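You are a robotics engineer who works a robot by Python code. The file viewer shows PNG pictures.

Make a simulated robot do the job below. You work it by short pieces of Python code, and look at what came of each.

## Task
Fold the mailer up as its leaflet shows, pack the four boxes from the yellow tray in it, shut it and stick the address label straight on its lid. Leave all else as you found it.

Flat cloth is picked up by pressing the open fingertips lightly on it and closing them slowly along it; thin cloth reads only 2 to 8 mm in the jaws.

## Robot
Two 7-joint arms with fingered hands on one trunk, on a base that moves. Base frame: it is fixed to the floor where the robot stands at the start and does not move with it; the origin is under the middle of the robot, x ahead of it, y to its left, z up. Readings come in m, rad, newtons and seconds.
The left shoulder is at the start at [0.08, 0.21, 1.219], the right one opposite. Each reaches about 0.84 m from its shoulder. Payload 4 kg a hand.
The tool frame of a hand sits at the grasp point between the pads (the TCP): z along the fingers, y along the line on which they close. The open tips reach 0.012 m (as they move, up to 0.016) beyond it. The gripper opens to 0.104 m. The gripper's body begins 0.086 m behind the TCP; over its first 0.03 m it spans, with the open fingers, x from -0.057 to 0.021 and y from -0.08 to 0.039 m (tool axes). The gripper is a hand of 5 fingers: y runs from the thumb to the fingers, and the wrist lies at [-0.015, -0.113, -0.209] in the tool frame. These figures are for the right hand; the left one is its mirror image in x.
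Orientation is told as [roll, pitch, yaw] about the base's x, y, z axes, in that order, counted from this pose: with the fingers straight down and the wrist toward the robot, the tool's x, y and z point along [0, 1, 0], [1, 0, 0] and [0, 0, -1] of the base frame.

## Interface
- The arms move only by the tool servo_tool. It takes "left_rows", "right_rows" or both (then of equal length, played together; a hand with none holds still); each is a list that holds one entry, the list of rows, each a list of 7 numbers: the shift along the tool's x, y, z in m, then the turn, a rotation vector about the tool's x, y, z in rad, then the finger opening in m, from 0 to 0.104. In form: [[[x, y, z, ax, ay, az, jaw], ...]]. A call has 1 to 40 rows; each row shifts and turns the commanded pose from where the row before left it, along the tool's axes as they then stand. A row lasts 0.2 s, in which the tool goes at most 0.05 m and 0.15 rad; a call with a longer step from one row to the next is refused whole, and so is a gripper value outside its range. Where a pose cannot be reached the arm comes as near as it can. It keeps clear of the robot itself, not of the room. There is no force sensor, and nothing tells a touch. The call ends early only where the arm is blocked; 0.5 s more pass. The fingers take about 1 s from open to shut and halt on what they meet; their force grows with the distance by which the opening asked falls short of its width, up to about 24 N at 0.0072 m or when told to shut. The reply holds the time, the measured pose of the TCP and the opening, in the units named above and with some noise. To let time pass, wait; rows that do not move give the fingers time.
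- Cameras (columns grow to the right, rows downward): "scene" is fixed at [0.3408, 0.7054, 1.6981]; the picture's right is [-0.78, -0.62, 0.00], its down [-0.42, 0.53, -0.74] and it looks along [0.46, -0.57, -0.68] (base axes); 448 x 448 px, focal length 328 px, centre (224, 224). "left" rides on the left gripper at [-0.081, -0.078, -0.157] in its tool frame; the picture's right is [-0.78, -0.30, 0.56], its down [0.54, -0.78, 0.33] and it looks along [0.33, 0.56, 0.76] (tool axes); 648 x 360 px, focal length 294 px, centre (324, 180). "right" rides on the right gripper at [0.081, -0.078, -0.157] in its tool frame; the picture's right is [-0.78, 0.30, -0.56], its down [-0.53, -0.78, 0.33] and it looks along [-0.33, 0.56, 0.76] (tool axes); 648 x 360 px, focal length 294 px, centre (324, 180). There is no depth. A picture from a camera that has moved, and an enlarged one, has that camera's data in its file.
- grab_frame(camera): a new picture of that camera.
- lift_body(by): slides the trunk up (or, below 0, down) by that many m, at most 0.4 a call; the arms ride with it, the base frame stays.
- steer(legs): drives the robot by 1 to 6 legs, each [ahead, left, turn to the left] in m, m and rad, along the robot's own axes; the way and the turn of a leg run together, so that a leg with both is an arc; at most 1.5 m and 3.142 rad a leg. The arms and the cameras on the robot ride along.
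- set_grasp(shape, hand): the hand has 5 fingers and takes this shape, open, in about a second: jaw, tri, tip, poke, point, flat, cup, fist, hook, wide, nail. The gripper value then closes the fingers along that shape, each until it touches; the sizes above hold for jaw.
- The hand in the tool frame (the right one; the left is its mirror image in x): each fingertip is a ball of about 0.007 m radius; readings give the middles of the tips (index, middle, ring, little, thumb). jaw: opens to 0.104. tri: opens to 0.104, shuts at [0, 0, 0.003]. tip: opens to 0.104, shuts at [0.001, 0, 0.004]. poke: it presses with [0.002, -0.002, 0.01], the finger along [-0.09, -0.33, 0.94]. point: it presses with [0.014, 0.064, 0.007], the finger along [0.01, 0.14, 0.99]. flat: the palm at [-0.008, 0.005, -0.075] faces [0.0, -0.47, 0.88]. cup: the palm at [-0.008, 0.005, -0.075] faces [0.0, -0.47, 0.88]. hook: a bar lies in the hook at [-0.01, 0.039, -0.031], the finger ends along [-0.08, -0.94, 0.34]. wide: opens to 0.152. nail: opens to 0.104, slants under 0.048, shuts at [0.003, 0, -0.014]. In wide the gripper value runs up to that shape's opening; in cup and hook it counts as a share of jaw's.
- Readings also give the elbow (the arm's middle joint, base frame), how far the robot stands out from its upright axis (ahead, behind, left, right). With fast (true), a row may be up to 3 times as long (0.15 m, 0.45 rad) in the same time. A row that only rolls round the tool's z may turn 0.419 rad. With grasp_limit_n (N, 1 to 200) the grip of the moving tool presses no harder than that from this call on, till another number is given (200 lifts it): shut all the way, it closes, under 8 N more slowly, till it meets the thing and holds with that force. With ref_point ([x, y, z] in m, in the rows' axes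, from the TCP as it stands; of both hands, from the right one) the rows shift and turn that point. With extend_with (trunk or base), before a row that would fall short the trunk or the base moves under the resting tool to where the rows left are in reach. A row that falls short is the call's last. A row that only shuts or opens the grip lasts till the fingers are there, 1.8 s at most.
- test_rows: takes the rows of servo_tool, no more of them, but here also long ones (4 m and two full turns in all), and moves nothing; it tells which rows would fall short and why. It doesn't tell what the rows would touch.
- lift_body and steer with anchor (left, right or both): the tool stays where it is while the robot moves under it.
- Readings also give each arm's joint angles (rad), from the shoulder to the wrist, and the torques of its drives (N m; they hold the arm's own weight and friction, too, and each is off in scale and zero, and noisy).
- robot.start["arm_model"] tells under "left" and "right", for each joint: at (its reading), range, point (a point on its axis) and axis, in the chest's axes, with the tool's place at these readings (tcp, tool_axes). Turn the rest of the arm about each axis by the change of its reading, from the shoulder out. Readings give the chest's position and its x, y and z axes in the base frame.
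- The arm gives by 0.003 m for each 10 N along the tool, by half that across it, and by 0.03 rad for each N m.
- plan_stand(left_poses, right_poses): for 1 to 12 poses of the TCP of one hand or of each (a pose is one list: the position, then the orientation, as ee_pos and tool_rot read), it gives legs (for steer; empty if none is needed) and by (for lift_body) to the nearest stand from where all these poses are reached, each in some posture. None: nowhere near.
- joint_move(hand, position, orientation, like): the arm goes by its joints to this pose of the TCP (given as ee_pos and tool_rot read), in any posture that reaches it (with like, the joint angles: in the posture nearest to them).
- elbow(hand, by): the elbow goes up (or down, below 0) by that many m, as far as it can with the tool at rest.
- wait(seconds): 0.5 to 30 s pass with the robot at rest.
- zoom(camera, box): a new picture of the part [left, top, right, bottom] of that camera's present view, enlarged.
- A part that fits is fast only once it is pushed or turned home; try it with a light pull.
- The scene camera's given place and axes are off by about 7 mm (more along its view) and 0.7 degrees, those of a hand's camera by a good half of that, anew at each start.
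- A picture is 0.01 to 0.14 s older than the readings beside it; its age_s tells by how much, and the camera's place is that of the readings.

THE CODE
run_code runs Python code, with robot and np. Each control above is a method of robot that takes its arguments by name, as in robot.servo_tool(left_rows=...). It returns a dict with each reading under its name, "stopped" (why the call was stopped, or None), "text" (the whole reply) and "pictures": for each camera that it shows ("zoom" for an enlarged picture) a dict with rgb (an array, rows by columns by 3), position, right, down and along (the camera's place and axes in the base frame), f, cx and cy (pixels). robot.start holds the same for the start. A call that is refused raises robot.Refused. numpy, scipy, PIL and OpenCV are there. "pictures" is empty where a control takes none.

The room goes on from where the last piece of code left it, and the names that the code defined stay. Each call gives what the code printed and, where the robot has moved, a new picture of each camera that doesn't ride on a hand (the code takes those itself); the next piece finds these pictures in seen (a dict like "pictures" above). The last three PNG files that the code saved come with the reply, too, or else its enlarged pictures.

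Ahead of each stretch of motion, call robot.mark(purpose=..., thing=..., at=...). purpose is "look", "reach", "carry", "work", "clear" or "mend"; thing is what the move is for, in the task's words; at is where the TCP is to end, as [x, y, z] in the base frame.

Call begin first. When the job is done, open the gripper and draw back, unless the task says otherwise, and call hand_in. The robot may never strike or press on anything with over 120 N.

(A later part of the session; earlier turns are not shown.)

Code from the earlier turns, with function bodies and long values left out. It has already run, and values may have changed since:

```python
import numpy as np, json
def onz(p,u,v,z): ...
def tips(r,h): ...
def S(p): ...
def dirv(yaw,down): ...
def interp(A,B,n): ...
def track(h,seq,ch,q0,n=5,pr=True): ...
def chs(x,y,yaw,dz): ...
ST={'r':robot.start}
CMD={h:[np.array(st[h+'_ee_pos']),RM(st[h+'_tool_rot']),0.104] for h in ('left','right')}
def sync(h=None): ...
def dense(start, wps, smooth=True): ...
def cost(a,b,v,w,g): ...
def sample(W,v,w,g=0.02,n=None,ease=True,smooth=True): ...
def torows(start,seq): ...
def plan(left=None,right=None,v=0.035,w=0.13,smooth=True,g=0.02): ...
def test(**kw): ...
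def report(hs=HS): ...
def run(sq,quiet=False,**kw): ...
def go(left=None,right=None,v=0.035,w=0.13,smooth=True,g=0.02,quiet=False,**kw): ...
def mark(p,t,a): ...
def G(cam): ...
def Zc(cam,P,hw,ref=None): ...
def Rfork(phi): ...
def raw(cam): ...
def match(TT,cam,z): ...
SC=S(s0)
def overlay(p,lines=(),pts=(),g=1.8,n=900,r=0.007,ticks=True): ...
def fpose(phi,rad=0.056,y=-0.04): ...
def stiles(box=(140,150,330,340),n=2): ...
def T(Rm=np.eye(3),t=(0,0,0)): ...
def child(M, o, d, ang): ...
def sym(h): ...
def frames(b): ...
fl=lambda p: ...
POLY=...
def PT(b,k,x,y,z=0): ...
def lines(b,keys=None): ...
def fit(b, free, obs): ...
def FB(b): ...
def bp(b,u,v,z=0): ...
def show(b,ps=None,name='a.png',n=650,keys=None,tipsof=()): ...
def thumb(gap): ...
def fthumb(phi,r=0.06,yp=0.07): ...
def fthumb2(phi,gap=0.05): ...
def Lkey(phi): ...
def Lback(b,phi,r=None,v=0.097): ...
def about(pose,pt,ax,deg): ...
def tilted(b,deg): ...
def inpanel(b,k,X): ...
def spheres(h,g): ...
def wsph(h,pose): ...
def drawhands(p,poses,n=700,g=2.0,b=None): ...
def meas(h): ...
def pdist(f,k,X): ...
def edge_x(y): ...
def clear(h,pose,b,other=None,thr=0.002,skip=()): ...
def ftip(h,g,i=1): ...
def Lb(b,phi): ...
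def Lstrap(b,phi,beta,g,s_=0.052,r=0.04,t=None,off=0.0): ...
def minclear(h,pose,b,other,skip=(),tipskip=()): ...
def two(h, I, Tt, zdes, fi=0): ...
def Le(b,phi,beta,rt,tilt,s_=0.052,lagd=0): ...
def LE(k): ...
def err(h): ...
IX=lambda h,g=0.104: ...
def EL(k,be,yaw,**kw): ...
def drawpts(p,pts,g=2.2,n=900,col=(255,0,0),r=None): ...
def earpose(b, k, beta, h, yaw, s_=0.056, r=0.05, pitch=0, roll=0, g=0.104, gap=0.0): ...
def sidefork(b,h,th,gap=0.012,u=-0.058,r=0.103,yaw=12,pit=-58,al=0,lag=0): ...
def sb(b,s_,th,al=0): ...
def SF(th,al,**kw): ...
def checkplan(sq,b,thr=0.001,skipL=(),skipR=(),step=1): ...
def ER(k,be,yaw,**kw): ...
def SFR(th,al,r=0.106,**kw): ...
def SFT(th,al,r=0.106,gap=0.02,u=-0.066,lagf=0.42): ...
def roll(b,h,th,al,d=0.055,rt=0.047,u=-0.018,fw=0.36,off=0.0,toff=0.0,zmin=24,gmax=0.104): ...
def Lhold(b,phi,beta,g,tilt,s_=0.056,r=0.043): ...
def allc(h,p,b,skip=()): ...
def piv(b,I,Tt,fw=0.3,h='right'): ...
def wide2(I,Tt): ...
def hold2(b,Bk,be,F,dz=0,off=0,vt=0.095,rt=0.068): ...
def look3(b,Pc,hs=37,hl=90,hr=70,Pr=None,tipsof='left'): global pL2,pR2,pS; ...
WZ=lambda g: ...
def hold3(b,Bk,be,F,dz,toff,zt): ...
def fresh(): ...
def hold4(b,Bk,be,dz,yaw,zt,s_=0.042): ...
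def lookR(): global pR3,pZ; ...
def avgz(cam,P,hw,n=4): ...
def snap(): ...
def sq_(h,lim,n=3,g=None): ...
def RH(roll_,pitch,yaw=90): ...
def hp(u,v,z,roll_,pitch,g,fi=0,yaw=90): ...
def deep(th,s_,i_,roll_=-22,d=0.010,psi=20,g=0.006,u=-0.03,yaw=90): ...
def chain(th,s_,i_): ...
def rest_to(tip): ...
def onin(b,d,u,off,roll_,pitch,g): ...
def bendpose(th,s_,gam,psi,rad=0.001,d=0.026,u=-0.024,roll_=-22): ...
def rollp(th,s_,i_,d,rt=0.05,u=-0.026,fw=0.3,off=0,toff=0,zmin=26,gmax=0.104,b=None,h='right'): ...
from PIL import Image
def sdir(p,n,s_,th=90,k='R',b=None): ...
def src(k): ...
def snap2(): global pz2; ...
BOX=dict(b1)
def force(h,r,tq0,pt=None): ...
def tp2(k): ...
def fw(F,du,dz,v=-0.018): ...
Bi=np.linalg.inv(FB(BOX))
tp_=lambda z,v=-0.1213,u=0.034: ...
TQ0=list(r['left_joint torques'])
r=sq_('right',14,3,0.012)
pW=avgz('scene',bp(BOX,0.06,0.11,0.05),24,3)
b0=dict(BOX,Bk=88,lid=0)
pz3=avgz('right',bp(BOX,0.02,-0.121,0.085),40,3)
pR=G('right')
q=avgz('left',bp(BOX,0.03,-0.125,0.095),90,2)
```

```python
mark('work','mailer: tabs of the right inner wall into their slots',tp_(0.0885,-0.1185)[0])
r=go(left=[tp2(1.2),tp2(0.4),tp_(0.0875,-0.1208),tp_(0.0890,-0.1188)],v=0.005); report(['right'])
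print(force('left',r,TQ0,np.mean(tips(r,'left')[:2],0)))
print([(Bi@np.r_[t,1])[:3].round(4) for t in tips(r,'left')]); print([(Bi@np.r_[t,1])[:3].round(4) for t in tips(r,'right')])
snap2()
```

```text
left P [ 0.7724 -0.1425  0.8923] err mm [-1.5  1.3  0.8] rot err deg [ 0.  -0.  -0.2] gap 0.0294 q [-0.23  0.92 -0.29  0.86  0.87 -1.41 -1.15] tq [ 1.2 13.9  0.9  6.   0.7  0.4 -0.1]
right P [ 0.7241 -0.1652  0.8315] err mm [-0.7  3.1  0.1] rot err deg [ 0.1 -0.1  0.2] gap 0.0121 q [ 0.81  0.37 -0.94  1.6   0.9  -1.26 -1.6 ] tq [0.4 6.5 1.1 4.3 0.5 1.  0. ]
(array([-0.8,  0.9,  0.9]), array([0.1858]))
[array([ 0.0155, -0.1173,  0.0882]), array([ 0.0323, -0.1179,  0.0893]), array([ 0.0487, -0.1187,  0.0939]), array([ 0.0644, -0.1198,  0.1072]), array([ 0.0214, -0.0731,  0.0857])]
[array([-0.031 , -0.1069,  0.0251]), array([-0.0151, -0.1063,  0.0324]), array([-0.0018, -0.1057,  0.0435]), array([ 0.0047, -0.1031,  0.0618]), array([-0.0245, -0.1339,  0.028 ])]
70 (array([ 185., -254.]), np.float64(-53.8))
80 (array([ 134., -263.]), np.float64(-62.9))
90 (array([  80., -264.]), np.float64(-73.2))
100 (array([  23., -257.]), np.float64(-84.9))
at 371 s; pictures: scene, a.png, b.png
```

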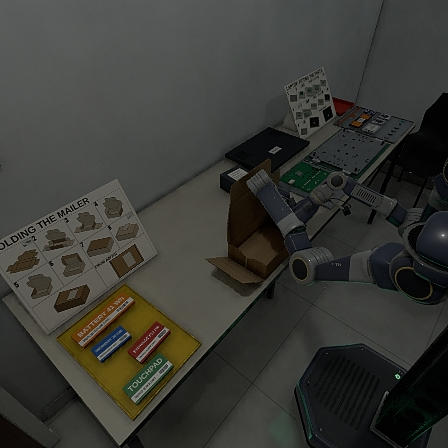

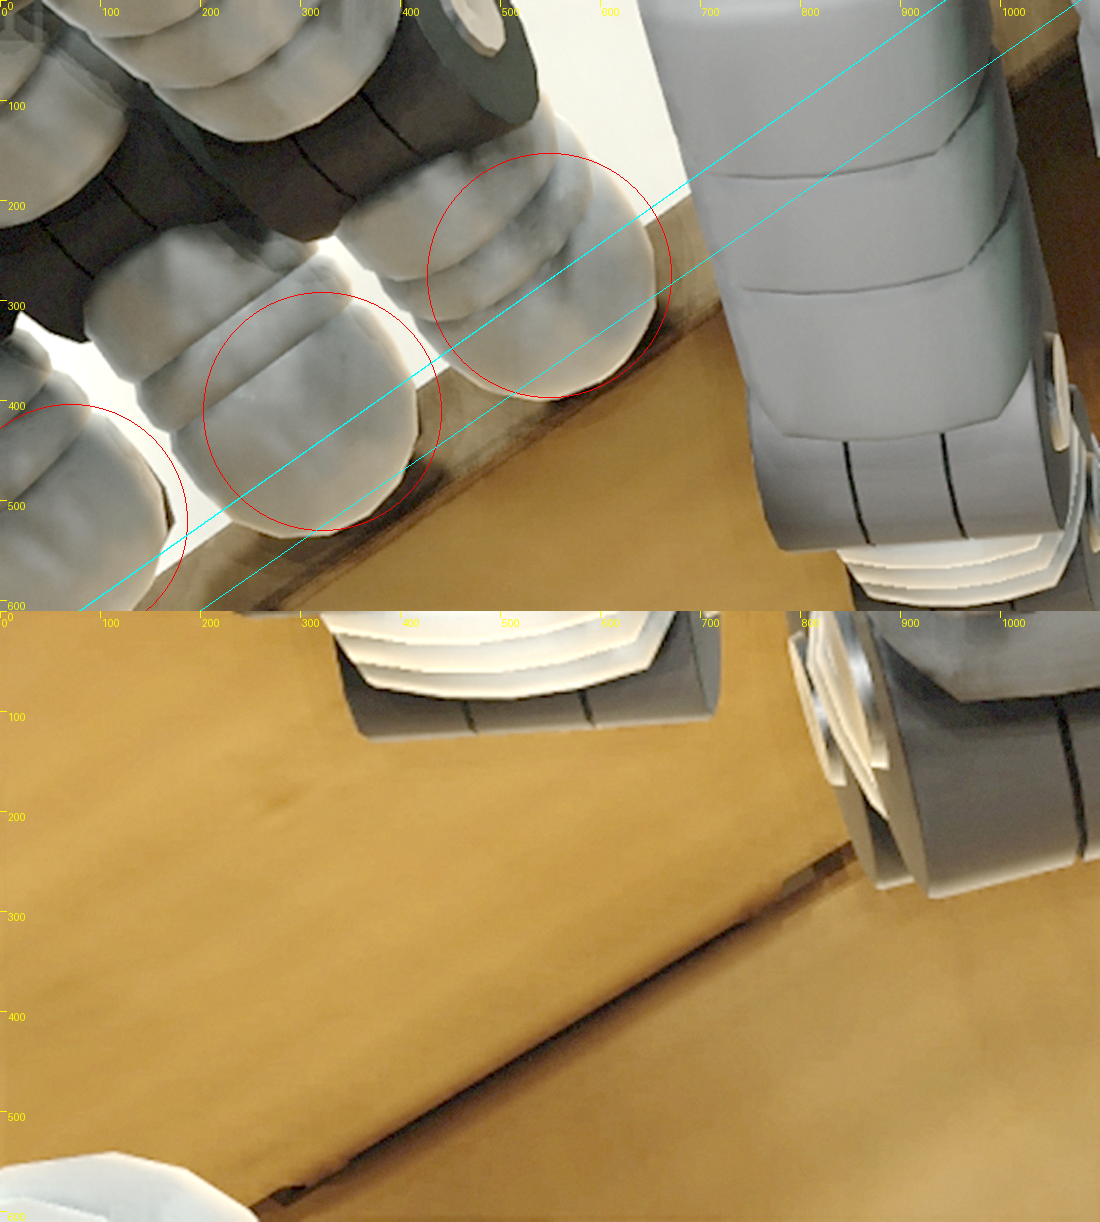

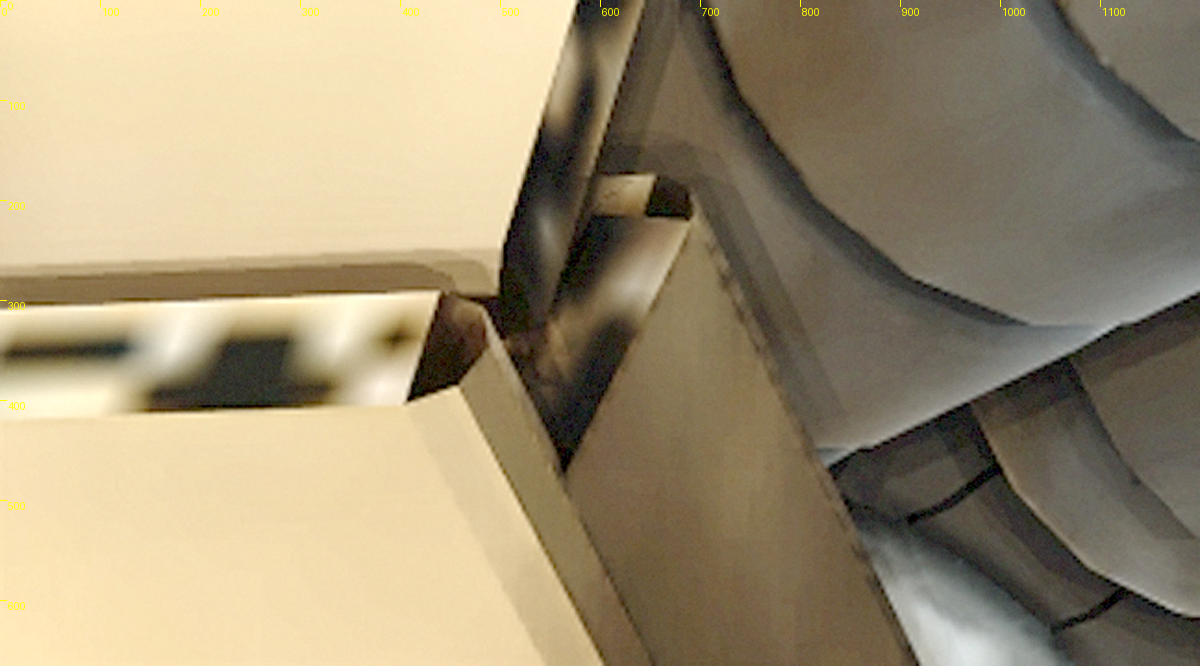

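```python
def tp3(k):
    P,Rm,g=tp_(0.0855-0.0088*k,-0.1192+0.0040*k); return P+np.array([-0.0005*k,0,0]),Rm,g
mark('work','mailer: tabs of the right inner wall into their slots',tp3(2.2)[0])
r=go(left=[tp_(0.0858,-0.1183),tp3(0.5),tp3(1.2),tp3(2.2)],v=0.004); report(['right'])
print(force('left',r,TQ0,np.mean(tips(r,'left')[:2],0)))
print([(Bi@np.r_[t,1])[:3].round(4) for t in tips(r,'left')]); print([(Bi@np.r_[t,1])[:3].round(4) for t in tips(r,'right')])
snap2()
```

```text
left P [ 0.7745 -0.1399  0.8869] err mm [ 1.4 -4.5 18.3] rot err deg [-2.3 -0.2 -0.3] gap 0.0317 q [-0.22  0.9  -0.27  0.84  0.9  -1.39 -1.2 ] tq [ 3.1  0.6 -3.3 -3.7 -4.2 -0.4 -0.7]
right P [ 0.7226 -0.1661  0.8313] err mm [-2.2  2.2 -0.1] rot err deg [-0.1 -0.2  0.1] gap 0.0121 q [ 0.8   0.37 -0.94  1.59  0.9  -1.26 -1.6 ] tq [0.3 7.1 1.  4.4 0.5 0.9 0. ]
(array([-6.1,  0.5, 29.1]), array([1.011]))
[array([ 0.0183, -0.1175,  0.0841]), array([ 0.0343, -0.1153,  0.0849]), array([ 0.0507, -0.1159,  0.0896]), array([ 0.0663, -0.1165,  0.103 ]), array([ 0.0235, -0.0707,  0.0794])]
[array([-0.0324, -0.1078,  0.0249]), array([-0.0166, -0.1073,  0.0322]), array([-0.0033, -0.1066,  0.0433]), array([ 0.0032, -0.104 ,  0.0617]), array([-0.0259, -0.1348,  0.0279])]
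70 (array([ 181., -252.]), np.float64(-54.3))
80 (array([ 131., -262.]), np.float64(-63.4))
90 (array([  77., -263.]), np.float64(-73.7))
100 (array([  21., -258.]), np.float64(-85.3))
at 374 s; pictures: scene, a.png, b.png
```

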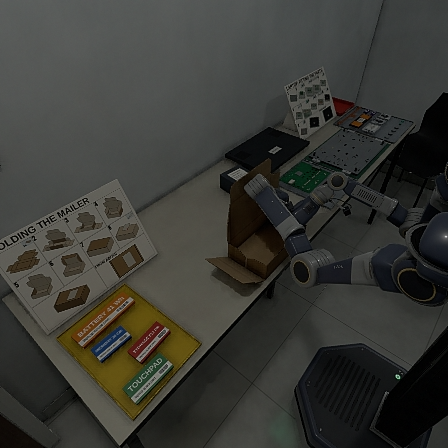

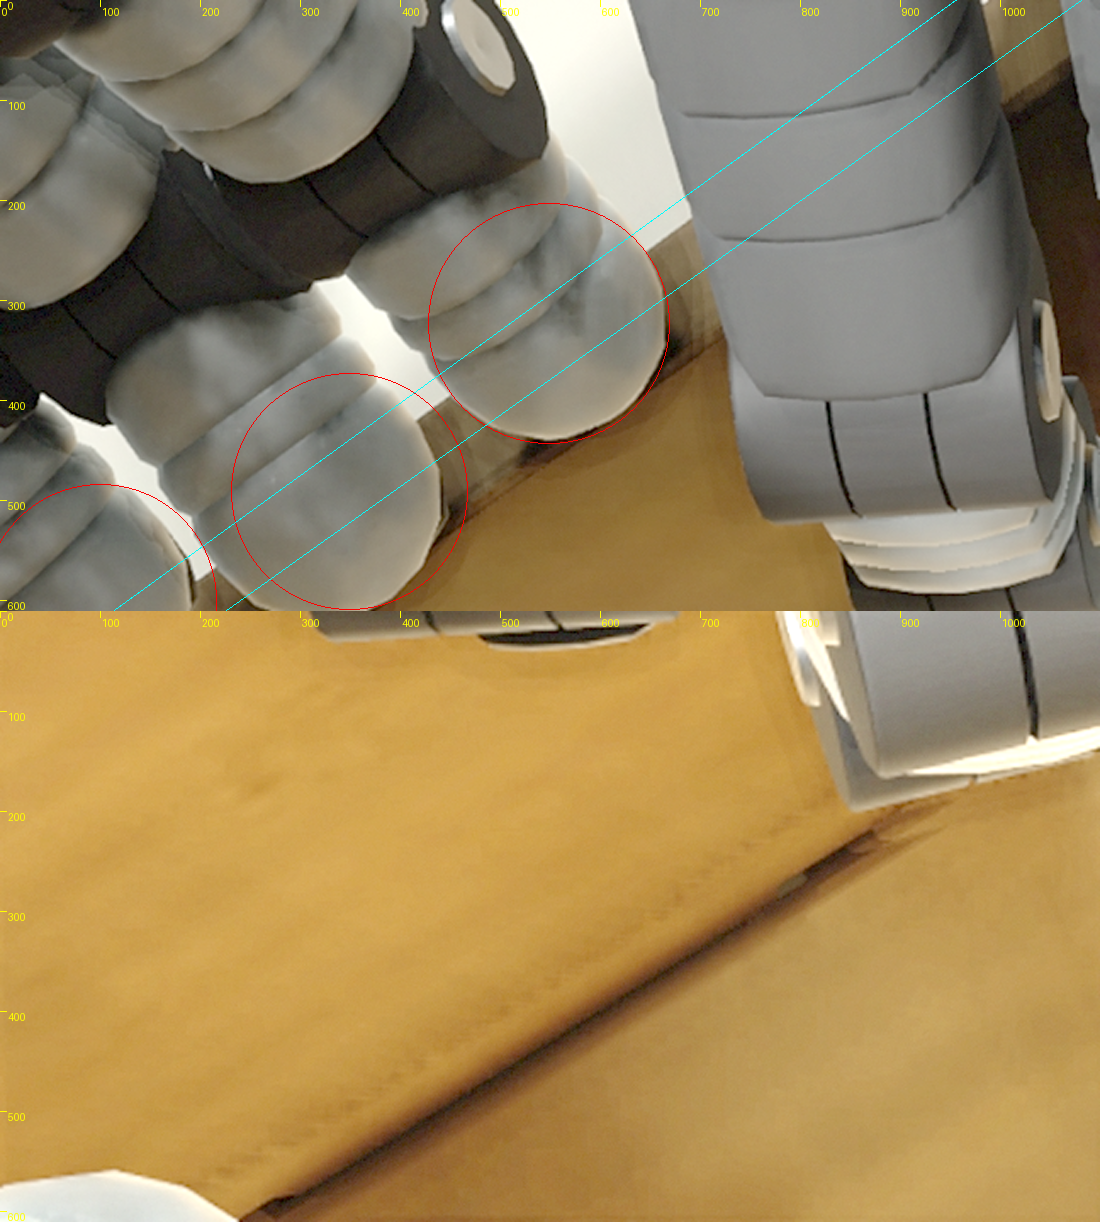

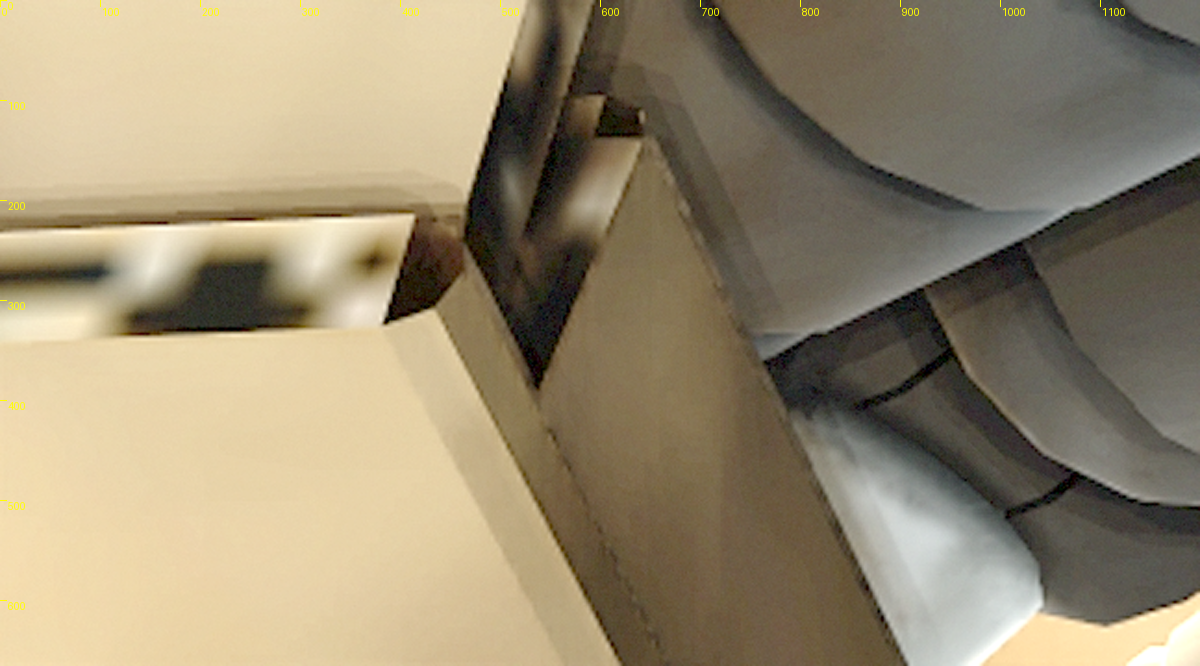

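```python
def tp4(k):
    P,Rm,g=tp_(0.0855-0.0088*k,-0.1192+0.0040*2.2+0.0039*(k-2.2)); return P+np.array([-0.0005*2.2-0.0014*(k-2.2),0,0]),Rm,g
mark('work','mailer: tabs of the right inner wall into their slots',tp4(3.5)[0])
r=go(left=[tp4(3.5)],v=0.003); report(['right'])
print(force('left',r,TQ0,np.mean(tips(r,'left')[:2],0)))
print([(Bi@np.r_[t,1])[:3].round(4) for t in tips(r,'left')]); print([(Bi@np.r_[t,1])[:3].round(4) for t in tips(r,'right')])
snap2()
```

```text
left P [ 0.7737 -0.1368  0.8861] err mm [ 2.3 -6.4 28.9] rot err deg [-3.9 -0.6 -0.1] gap 0.0304 q [-0.21  0.88 -0.26  0.86  0.92 -1.38 -1.23] tq [ 3.4 -7.7 -6.  -8.7 -6.8 -1.9 -1. ]
right P [ 0.7221 -0.1655  0.833 ] err mm [-2.7  2.8  1.6] rot err deg [-0.1 -0.2  0.1] gap 0.0121 q [ 0.81  0.37 -0.94  1.59  0.9  -1.26 -1.6 ] tq [0.4 7.  1.2 4.4 0.5 0.9 0.1]
(array([-4.1, -1.8, 43.1]), array([1.0163]))
[array([ 0.0168, -0.1152,  0.0829]), array([ 0.0335, -0.1122,  0.0848]), array([ 0.0498, -0.1126,  0.0896]), array([ 0.0654, -0.1128,  0.1032]), array([ 0.0225, -0.0678,  0.078 ])]
[array([-0.0329, -0.1072,  0.0266]), array([-0.0171, -0.1067,  0.0339]), array([-0.0038, -0.106 ,  0.045 ]), array([ 0.0027, -0.1034,  0.0634]), array([-0.0265, -0.1342,  0.0296])]
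70 (array([ 183., -252.]), np.float64(-54.0))
80 (array([ 132., -261.]), np.float64(-63.2))
90 (array([  78., -263.]), np.float64(-73.5))
100 (array([  22., -257.]), np.float64(-85.1))
at 375 s; pictures: scene, a.png, b.png
```

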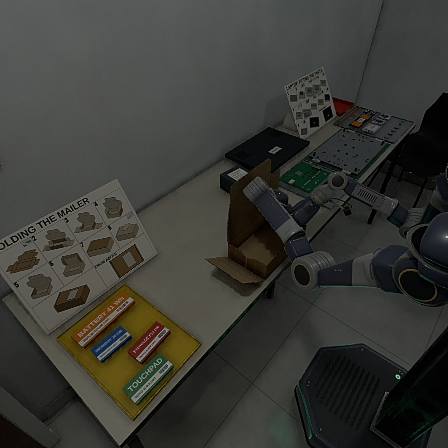

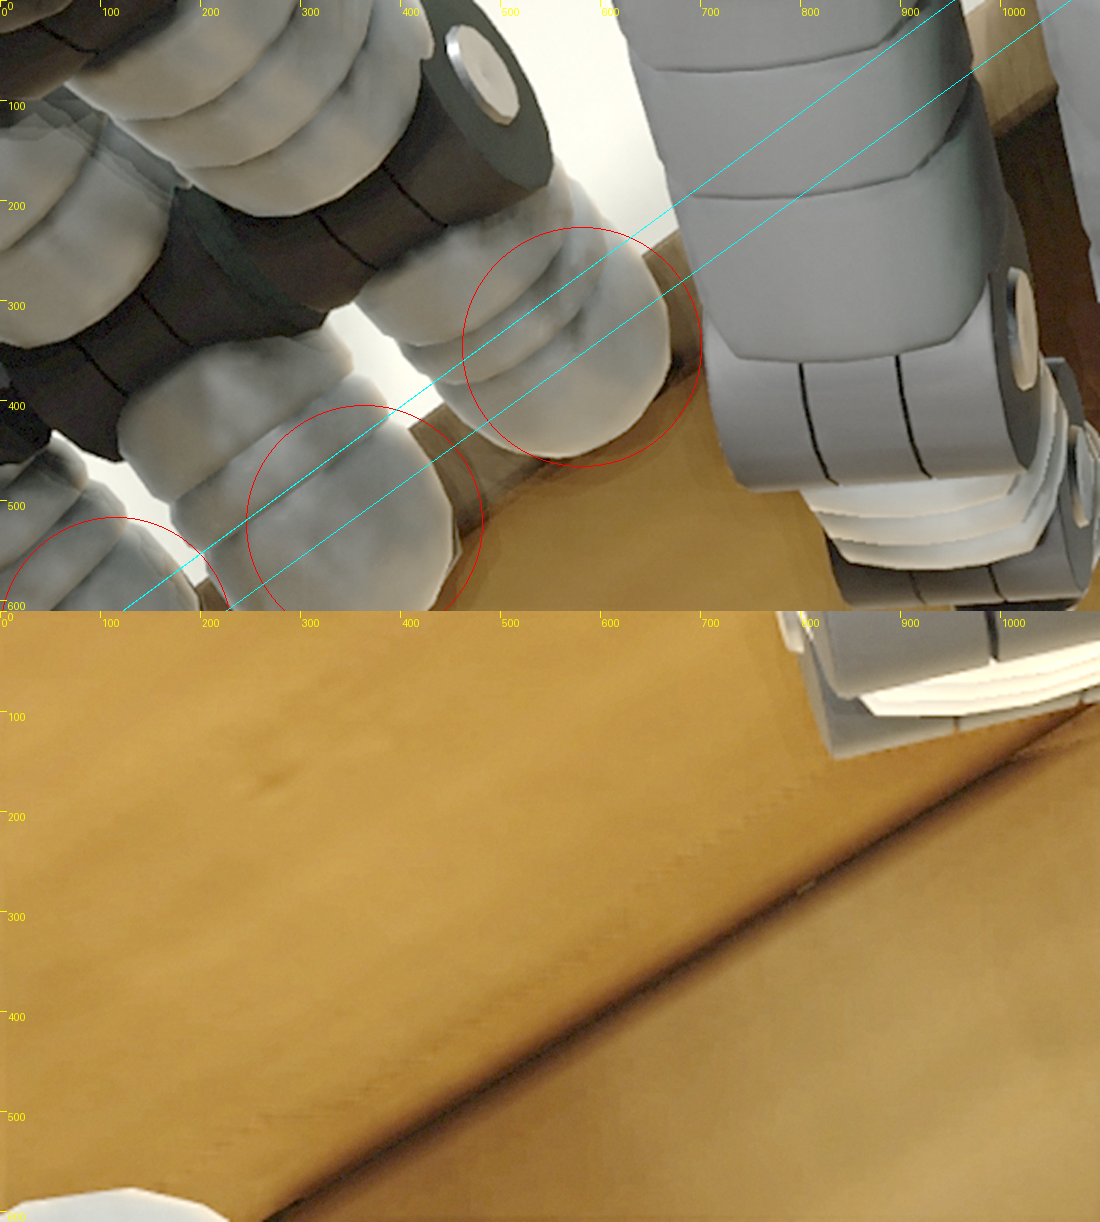

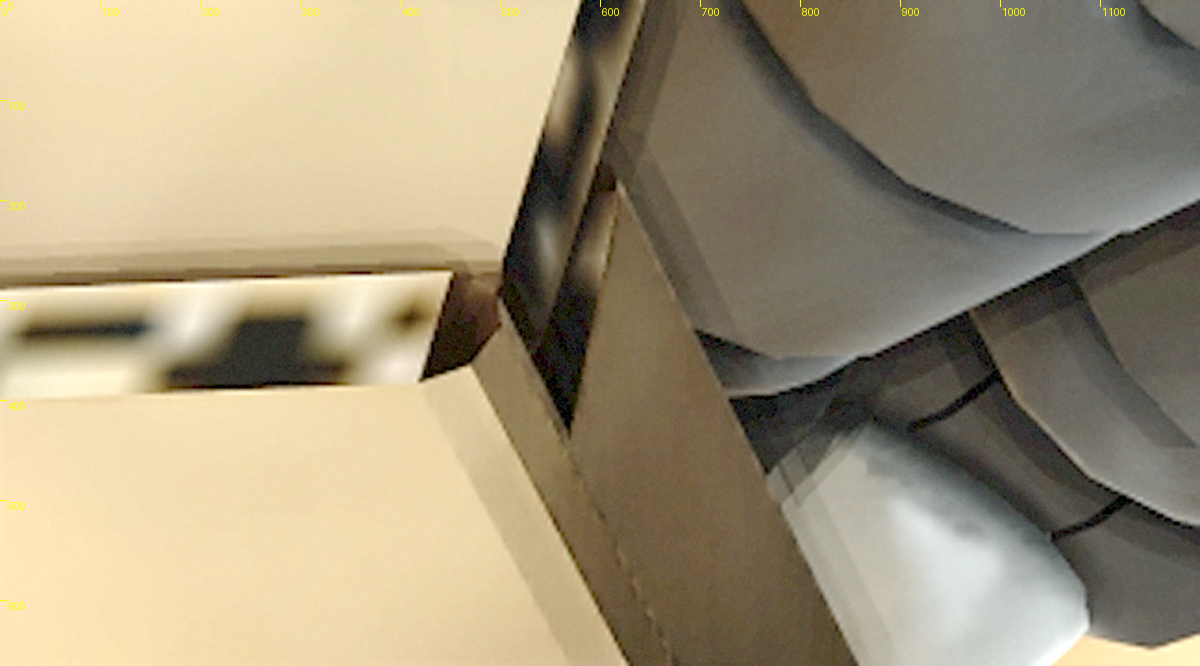

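```python
mark('clear','mailer: ridge of the right double wall',tp_(0.095,-0.115)[0])
r=go(left=[tp4(2.2),tp3(1.2),tp3(0.4),tp_(0.0865,-0.118),tp_(0.095,-0.116)],v=0.008); report(['right'])
snap2()
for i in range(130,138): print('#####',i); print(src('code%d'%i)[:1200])
```

```text
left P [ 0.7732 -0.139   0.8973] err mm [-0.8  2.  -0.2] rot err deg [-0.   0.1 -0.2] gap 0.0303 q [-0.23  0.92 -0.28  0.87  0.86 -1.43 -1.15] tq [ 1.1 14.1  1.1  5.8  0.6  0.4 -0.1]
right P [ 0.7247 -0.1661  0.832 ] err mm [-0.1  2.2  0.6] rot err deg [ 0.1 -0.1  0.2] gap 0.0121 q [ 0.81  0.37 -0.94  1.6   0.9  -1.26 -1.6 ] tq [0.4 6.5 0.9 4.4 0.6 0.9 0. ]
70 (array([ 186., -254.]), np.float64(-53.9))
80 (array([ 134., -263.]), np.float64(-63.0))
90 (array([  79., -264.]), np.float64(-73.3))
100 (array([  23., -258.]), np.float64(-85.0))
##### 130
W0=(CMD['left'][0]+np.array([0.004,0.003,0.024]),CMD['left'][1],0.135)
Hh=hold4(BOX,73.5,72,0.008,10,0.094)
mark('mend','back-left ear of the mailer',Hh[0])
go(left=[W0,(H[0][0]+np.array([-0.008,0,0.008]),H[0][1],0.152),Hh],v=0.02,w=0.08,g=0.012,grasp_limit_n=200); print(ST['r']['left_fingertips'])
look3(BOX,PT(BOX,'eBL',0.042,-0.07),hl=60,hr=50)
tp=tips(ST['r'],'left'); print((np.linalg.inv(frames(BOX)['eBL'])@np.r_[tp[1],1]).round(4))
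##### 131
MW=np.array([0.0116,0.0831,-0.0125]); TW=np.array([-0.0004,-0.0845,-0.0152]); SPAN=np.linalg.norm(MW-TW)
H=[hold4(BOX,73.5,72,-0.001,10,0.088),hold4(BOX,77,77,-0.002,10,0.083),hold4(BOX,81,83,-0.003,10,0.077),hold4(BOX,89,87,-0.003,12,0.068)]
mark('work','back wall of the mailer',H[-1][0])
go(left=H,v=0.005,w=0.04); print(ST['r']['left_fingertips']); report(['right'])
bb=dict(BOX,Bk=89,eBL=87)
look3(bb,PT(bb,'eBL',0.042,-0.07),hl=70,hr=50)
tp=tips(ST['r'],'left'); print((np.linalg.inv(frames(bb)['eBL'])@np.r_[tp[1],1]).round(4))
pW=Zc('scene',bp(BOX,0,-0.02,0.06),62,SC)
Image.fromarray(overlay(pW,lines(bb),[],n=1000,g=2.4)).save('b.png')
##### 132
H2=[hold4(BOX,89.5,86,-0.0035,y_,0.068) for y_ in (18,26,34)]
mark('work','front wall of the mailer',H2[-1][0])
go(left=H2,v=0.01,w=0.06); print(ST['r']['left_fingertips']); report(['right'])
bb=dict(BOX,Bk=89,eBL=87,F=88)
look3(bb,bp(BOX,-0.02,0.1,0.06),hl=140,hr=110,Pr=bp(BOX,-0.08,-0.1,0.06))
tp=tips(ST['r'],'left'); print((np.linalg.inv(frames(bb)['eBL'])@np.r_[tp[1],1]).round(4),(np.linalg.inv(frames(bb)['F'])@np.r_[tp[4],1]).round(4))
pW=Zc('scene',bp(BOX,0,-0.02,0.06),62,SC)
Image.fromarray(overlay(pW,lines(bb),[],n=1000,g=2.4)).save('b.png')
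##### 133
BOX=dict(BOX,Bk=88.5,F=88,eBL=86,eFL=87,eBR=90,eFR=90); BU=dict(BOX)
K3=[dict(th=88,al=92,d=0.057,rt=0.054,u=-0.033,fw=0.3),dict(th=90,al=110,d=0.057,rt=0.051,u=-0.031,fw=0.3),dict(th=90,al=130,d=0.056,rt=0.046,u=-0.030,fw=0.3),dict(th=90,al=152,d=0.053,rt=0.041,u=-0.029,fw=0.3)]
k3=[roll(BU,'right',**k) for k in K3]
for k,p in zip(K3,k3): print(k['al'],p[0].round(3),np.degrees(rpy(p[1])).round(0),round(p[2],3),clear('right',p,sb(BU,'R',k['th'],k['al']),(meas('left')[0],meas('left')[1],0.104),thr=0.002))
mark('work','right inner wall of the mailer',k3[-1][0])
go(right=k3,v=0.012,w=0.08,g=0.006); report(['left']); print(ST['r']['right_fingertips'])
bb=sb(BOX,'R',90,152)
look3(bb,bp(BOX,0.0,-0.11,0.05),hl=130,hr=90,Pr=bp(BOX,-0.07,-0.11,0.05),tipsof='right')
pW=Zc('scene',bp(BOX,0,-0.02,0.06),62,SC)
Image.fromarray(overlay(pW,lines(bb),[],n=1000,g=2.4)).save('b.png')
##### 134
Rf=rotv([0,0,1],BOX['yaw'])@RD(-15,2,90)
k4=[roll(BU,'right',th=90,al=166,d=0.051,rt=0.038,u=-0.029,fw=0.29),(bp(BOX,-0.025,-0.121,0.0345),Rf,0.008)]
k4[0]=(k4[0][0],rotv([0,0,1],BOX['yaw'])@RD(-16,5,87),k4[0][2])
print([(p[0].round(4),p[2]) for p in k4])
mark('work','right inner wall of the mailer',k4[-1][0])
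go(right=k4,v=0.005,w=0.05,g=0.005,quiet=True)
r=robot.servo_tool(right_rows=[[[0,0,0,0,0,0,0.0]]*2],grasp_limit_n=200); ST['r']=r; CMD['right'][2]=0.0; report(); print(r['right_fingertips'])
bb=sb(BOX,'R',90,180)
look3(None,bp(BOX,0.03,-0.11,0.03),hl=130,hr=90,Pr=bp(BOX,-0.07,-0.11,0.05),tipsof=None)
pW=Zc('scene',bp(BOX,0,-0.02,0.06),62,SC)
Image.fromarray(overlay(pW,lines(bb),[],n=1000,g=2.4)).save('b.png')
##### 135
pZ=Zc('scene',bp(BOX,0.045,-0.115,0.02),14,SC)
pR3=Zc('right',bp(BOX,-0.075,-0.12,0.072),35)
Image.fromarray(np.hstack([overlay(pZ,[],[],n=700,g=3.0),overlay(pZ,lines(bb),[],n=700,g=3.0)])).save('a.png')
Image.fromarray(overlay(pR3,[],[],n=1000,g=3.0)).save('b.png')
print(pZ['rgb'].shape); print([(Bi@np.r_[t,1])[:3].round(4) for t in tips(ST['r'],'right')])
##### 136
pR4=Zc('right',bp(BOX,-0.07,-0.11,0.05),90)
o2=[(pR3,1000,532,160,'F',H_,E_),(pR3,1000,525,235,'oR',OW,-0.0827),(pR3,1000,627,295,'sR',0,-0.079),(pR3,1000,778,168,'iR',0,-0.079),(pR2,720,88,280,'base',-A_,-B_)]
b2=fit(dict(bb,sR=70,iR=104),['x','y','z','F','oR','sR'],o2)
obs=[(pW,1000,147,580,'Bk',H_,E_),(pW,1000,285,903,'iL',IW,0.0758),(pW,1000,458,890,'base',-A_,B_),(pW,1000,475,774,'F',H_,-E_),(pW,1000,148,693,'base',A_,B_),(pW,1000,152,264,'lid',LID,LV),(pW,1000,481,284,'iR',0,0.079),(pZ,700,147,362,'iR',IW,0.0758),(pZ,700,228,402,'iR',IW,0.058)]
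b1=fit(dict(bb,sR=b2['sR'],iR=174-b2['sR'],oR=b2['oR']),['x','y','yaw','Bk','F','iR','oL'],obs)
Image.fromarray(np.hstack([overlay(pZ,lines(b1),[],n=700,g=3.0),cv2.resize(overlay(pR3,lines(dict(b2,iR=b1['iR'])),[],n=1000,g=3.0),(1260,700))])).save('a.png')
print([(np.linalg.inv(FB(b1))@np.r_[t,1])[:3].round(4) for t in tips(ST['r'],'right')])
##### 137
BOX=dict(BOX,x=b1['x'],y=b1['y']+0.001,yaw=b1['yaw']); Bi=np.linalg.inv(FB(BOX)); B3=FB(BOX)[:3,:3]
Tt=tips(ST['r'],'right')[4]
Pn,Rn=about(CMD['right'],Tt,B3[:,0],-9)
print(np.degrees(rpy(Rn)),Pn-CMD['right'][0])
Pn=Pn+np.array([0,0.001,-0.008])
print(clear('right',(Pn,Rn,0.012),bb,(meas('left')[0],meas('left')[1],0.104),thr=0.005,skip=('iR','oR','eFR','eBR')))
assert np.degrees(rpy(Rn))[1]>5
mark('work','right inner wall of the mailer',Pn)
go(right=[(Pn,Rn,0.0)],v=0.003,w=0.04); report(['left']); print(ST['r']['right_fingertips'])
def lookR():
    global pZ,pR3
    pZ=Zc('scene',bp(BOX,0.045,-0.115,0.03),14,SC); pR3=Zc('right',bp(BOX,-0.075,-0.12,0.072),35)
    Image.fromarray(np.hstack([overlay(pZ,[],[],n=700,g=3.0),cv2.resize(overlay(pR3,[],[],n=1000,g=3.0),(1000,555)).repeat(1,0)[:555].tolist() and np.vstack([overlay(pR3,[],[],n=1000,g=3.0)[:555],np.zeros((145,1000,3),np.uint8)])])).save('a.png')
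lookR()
at 378 s; pictures: scene, a.png, b.png
```

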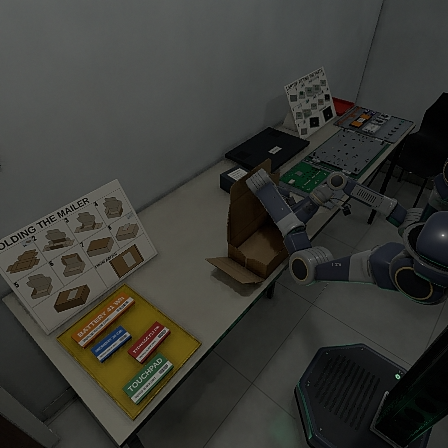

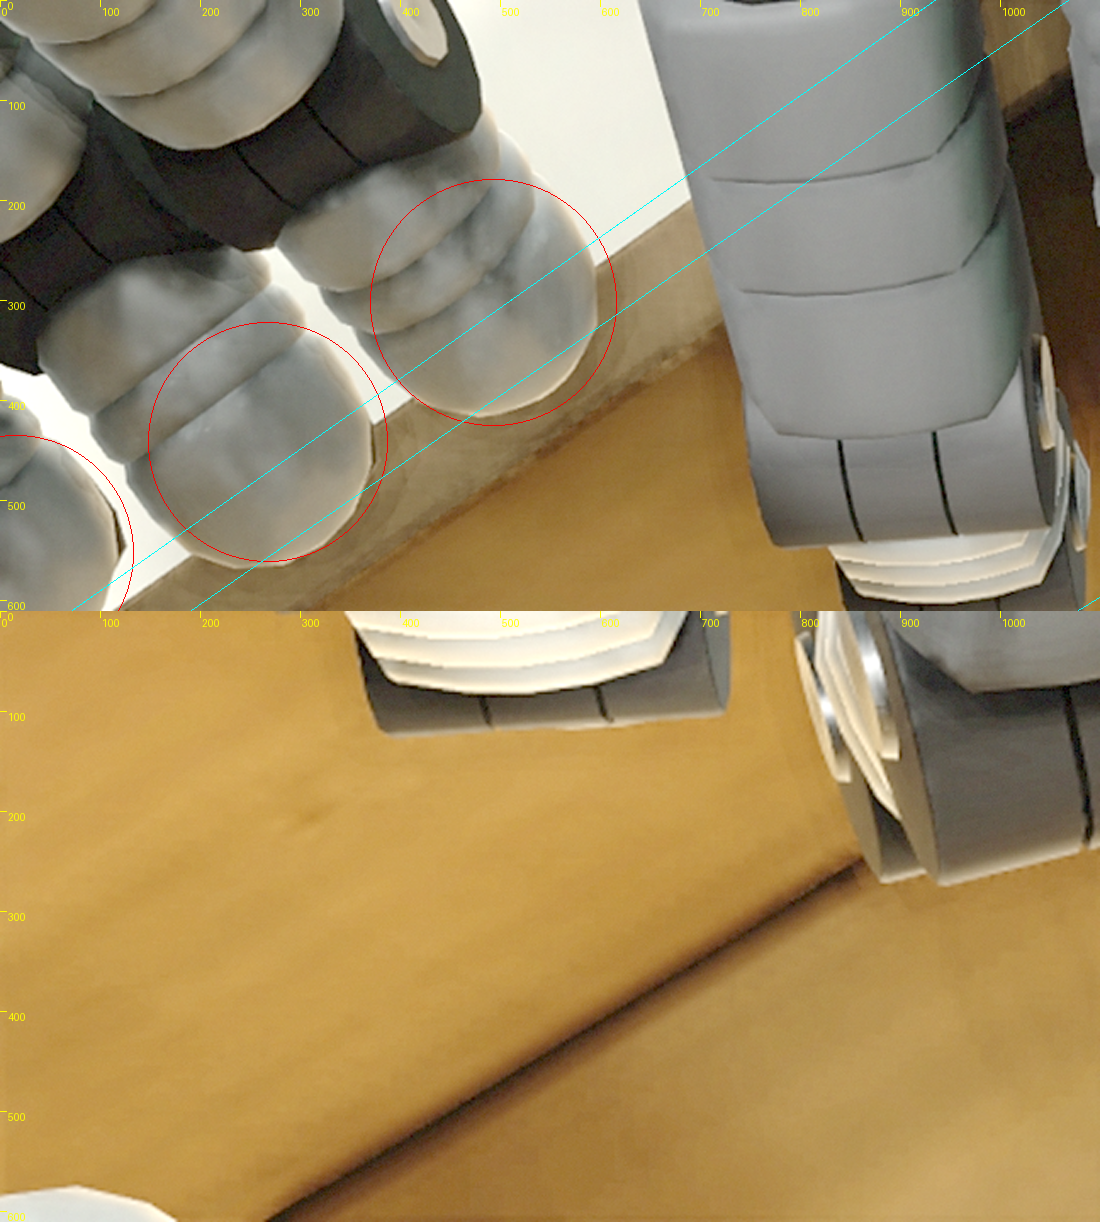

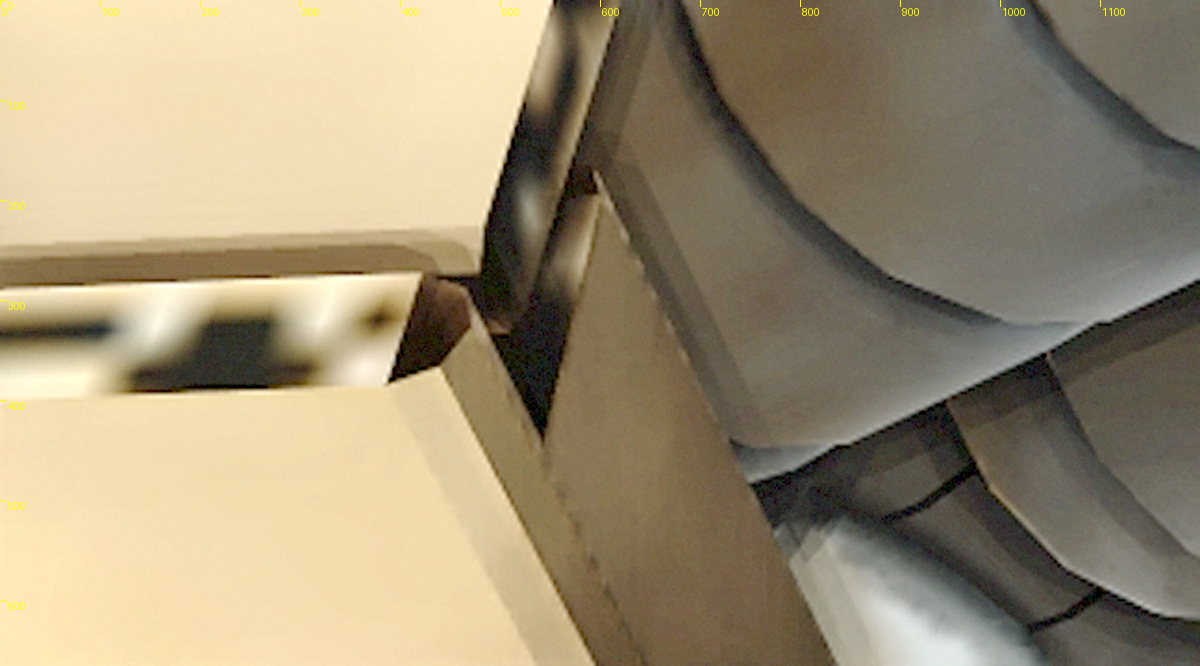

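```python
pT=avgz('scene',np.array([0.86,0.51,0.82]),80,4)
Image.fromarray(overlay(pT,[],[],n=1400,g=1.0)).save('a.png')
```

```text
at 378 s; pictures: a.png
```

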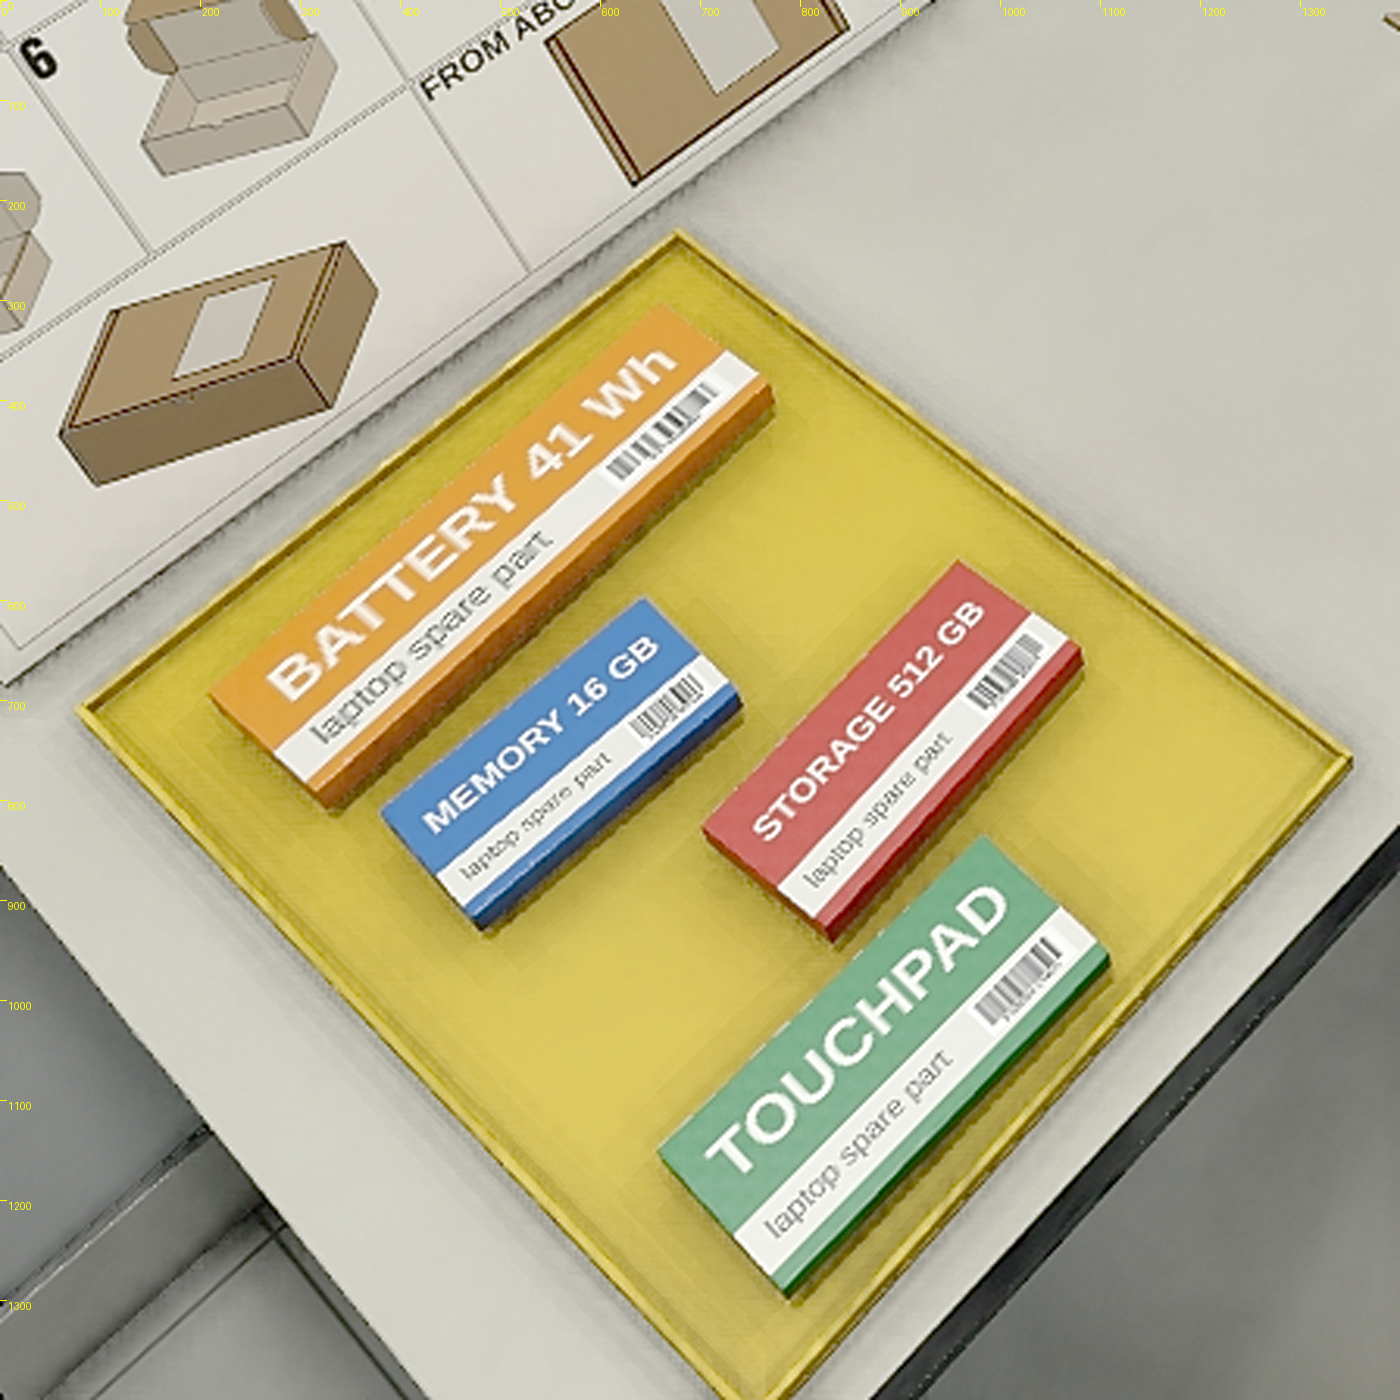

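```python
sT=pT['rgb'].shape[1]/1400
ITM={'BATTERY':([(208,697),(662,303),(771,387),(318,790)],(332,812),(773,412)),
'MEMORY':([(381,815),(645,597),(741,695),(474,921)],(483,933),(743,707)),
'STORAGE':([(702,826),(958,561),(1083,646),(829,925)],(834,944),(1083,665)),
'TOUCHPAD':([(659,1149),(984,837),(1110,953),(782,1290)],(788,1300),(1110,967))}
IT={}
for k,(tp,b1_,b2_) in ITM.items():
    hs=[]
    for t_,b_ in ((tp[3],b1_),(tp[2],b2_)):
        B=onz(pT,b_[0]*sT,b_[1]*sT,0.803); zs=np.arange(0.805,0.85,0.0005); d=[np.linalg.norm(onz(pT,t_[0]*sT,t_[1]*sT,z)[:2]-B[:2]) for z in zs]; hs.append(zs[np.argmin(d)])
    z=np.mean(hs); C=np.array([onz(pT,u*sT,v*sT,z) for u,v in tp]); c=C.mean(0)
    L=(C[0]-C[1]+C[3]-C[2])/2; W=(C[0]-C[3]+C[1]-C[2])/2
    IT[k]=dict(c=c,L=np.linalg.norm(L),W=np.linalg.norm(W),yaw=np.degrees(np.arctan2(L[1],L[0]))-90,top=z)
    print(k,np.round(hs,4),c.round(4),round(IT[k]['L'],4),round(IT[k]['W'],4),round(IT[k]['yaw'],1),round(np.degrees(np.arctan2(W[1],W[0])),1))
for u,v in ((78,711),(678,230),(1352,756),(757,1422)): print(onz(pT,u*sT,v*sT,0.812).round(4))
for u,v in ((0,690),(905,30)): print('leaflet',onz(pT,u*sT,v*sT,0.80).round(4))
```

```text
BATTERY [0.818  0.8175] [0.9644 0.5117 0.8177] 0.191 0.0579 2.3 2.6
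MEMORY [0.812 0.81 ] [0.886  0.5471 0.811 ] 0.1014 0.0529 -2.4 -2.8
STORAGE [0.8155 0.8145] [0.8045 0.4759 0.815 ] 0.1154 0.0561 3.3 4.3
TOUCHPAD [0.811 0.812] [0.7316 0.5445 0.8115] 0.1255 0.0578 -1.8 -1.8
[1.0217 0.638  0.812 ]
[1.0244 0.3899 0.812 ]
[0.6853 0.388  0.812 ]
[0.6837 0.6349 0.812 ]
leaflet [1.0582 0.6493 0.8   ]
leaflet [1.0422 0.2628 0.8   ]
at 378 s; pictures: none, as the robot has not moved
```

```python
pW=Zc('scene',bp(BOX,0,0.02,0.06),62,SC)
BOX.update(sR=93,iR=87,oR=89.5,Bk=90.5,F=90,lid=0)
Image.fromarray(overlay(pW,lines(BOX),[],n=1100,g=2.4)).save('a.png')
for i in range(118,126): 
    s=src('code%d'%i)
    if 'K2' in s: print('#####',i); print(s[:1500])
```

```text
at 378 s; pictures: a.png
```

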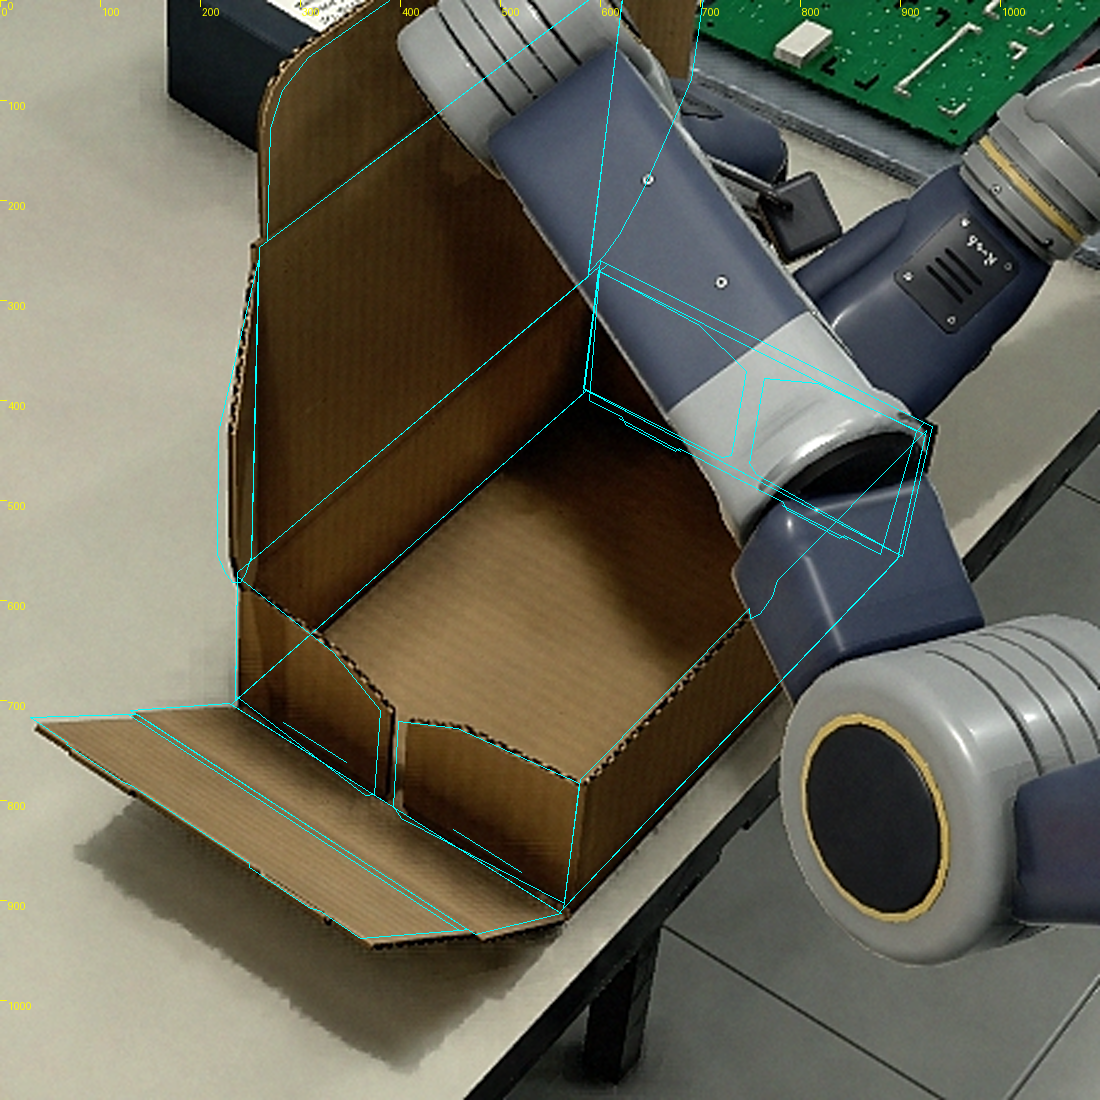

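```python
print(POLY['dL']); print(POLY['tuck']); print(POLY['lid'])
pW=avgz('scene',bp(BOX,0.07,0.12,0.17),40,2); pR=G('right')
b0=dict(BOX,dL=35)
Image.fromarray(np.hstack([overlay(pW,lines(b0,['dL','lid','tuck','Bk']),[],n=800,g=1.0),np.vstack([overlay(pR,lines(b0,['dL','lid','tuck','Bk']),[],n=1200,g=2.0),np.zeros((134,1200,3),np.uint8)])])).save('a.png')
```

```text
[(0, -0.002), (0.012, -0.004), (0.022, -0.01), (0.037, -0.025), (0.052, -0.046), (0.066, -0.069), (0.066, -0.129), (0, -0.153)]
[(0, 0.11), (0.05, 0.11), (0.063, 0.104), (0.069, 0.09), (0.069, -0.09), (0.063, -0.104), (0.05, -0.11), (0, -0.11)]
[(0, 0.1146), (0.159, 0.1146), (0.159, -0.1146), (0, -0.1146)]
at 378 s; pictures: a.png
```

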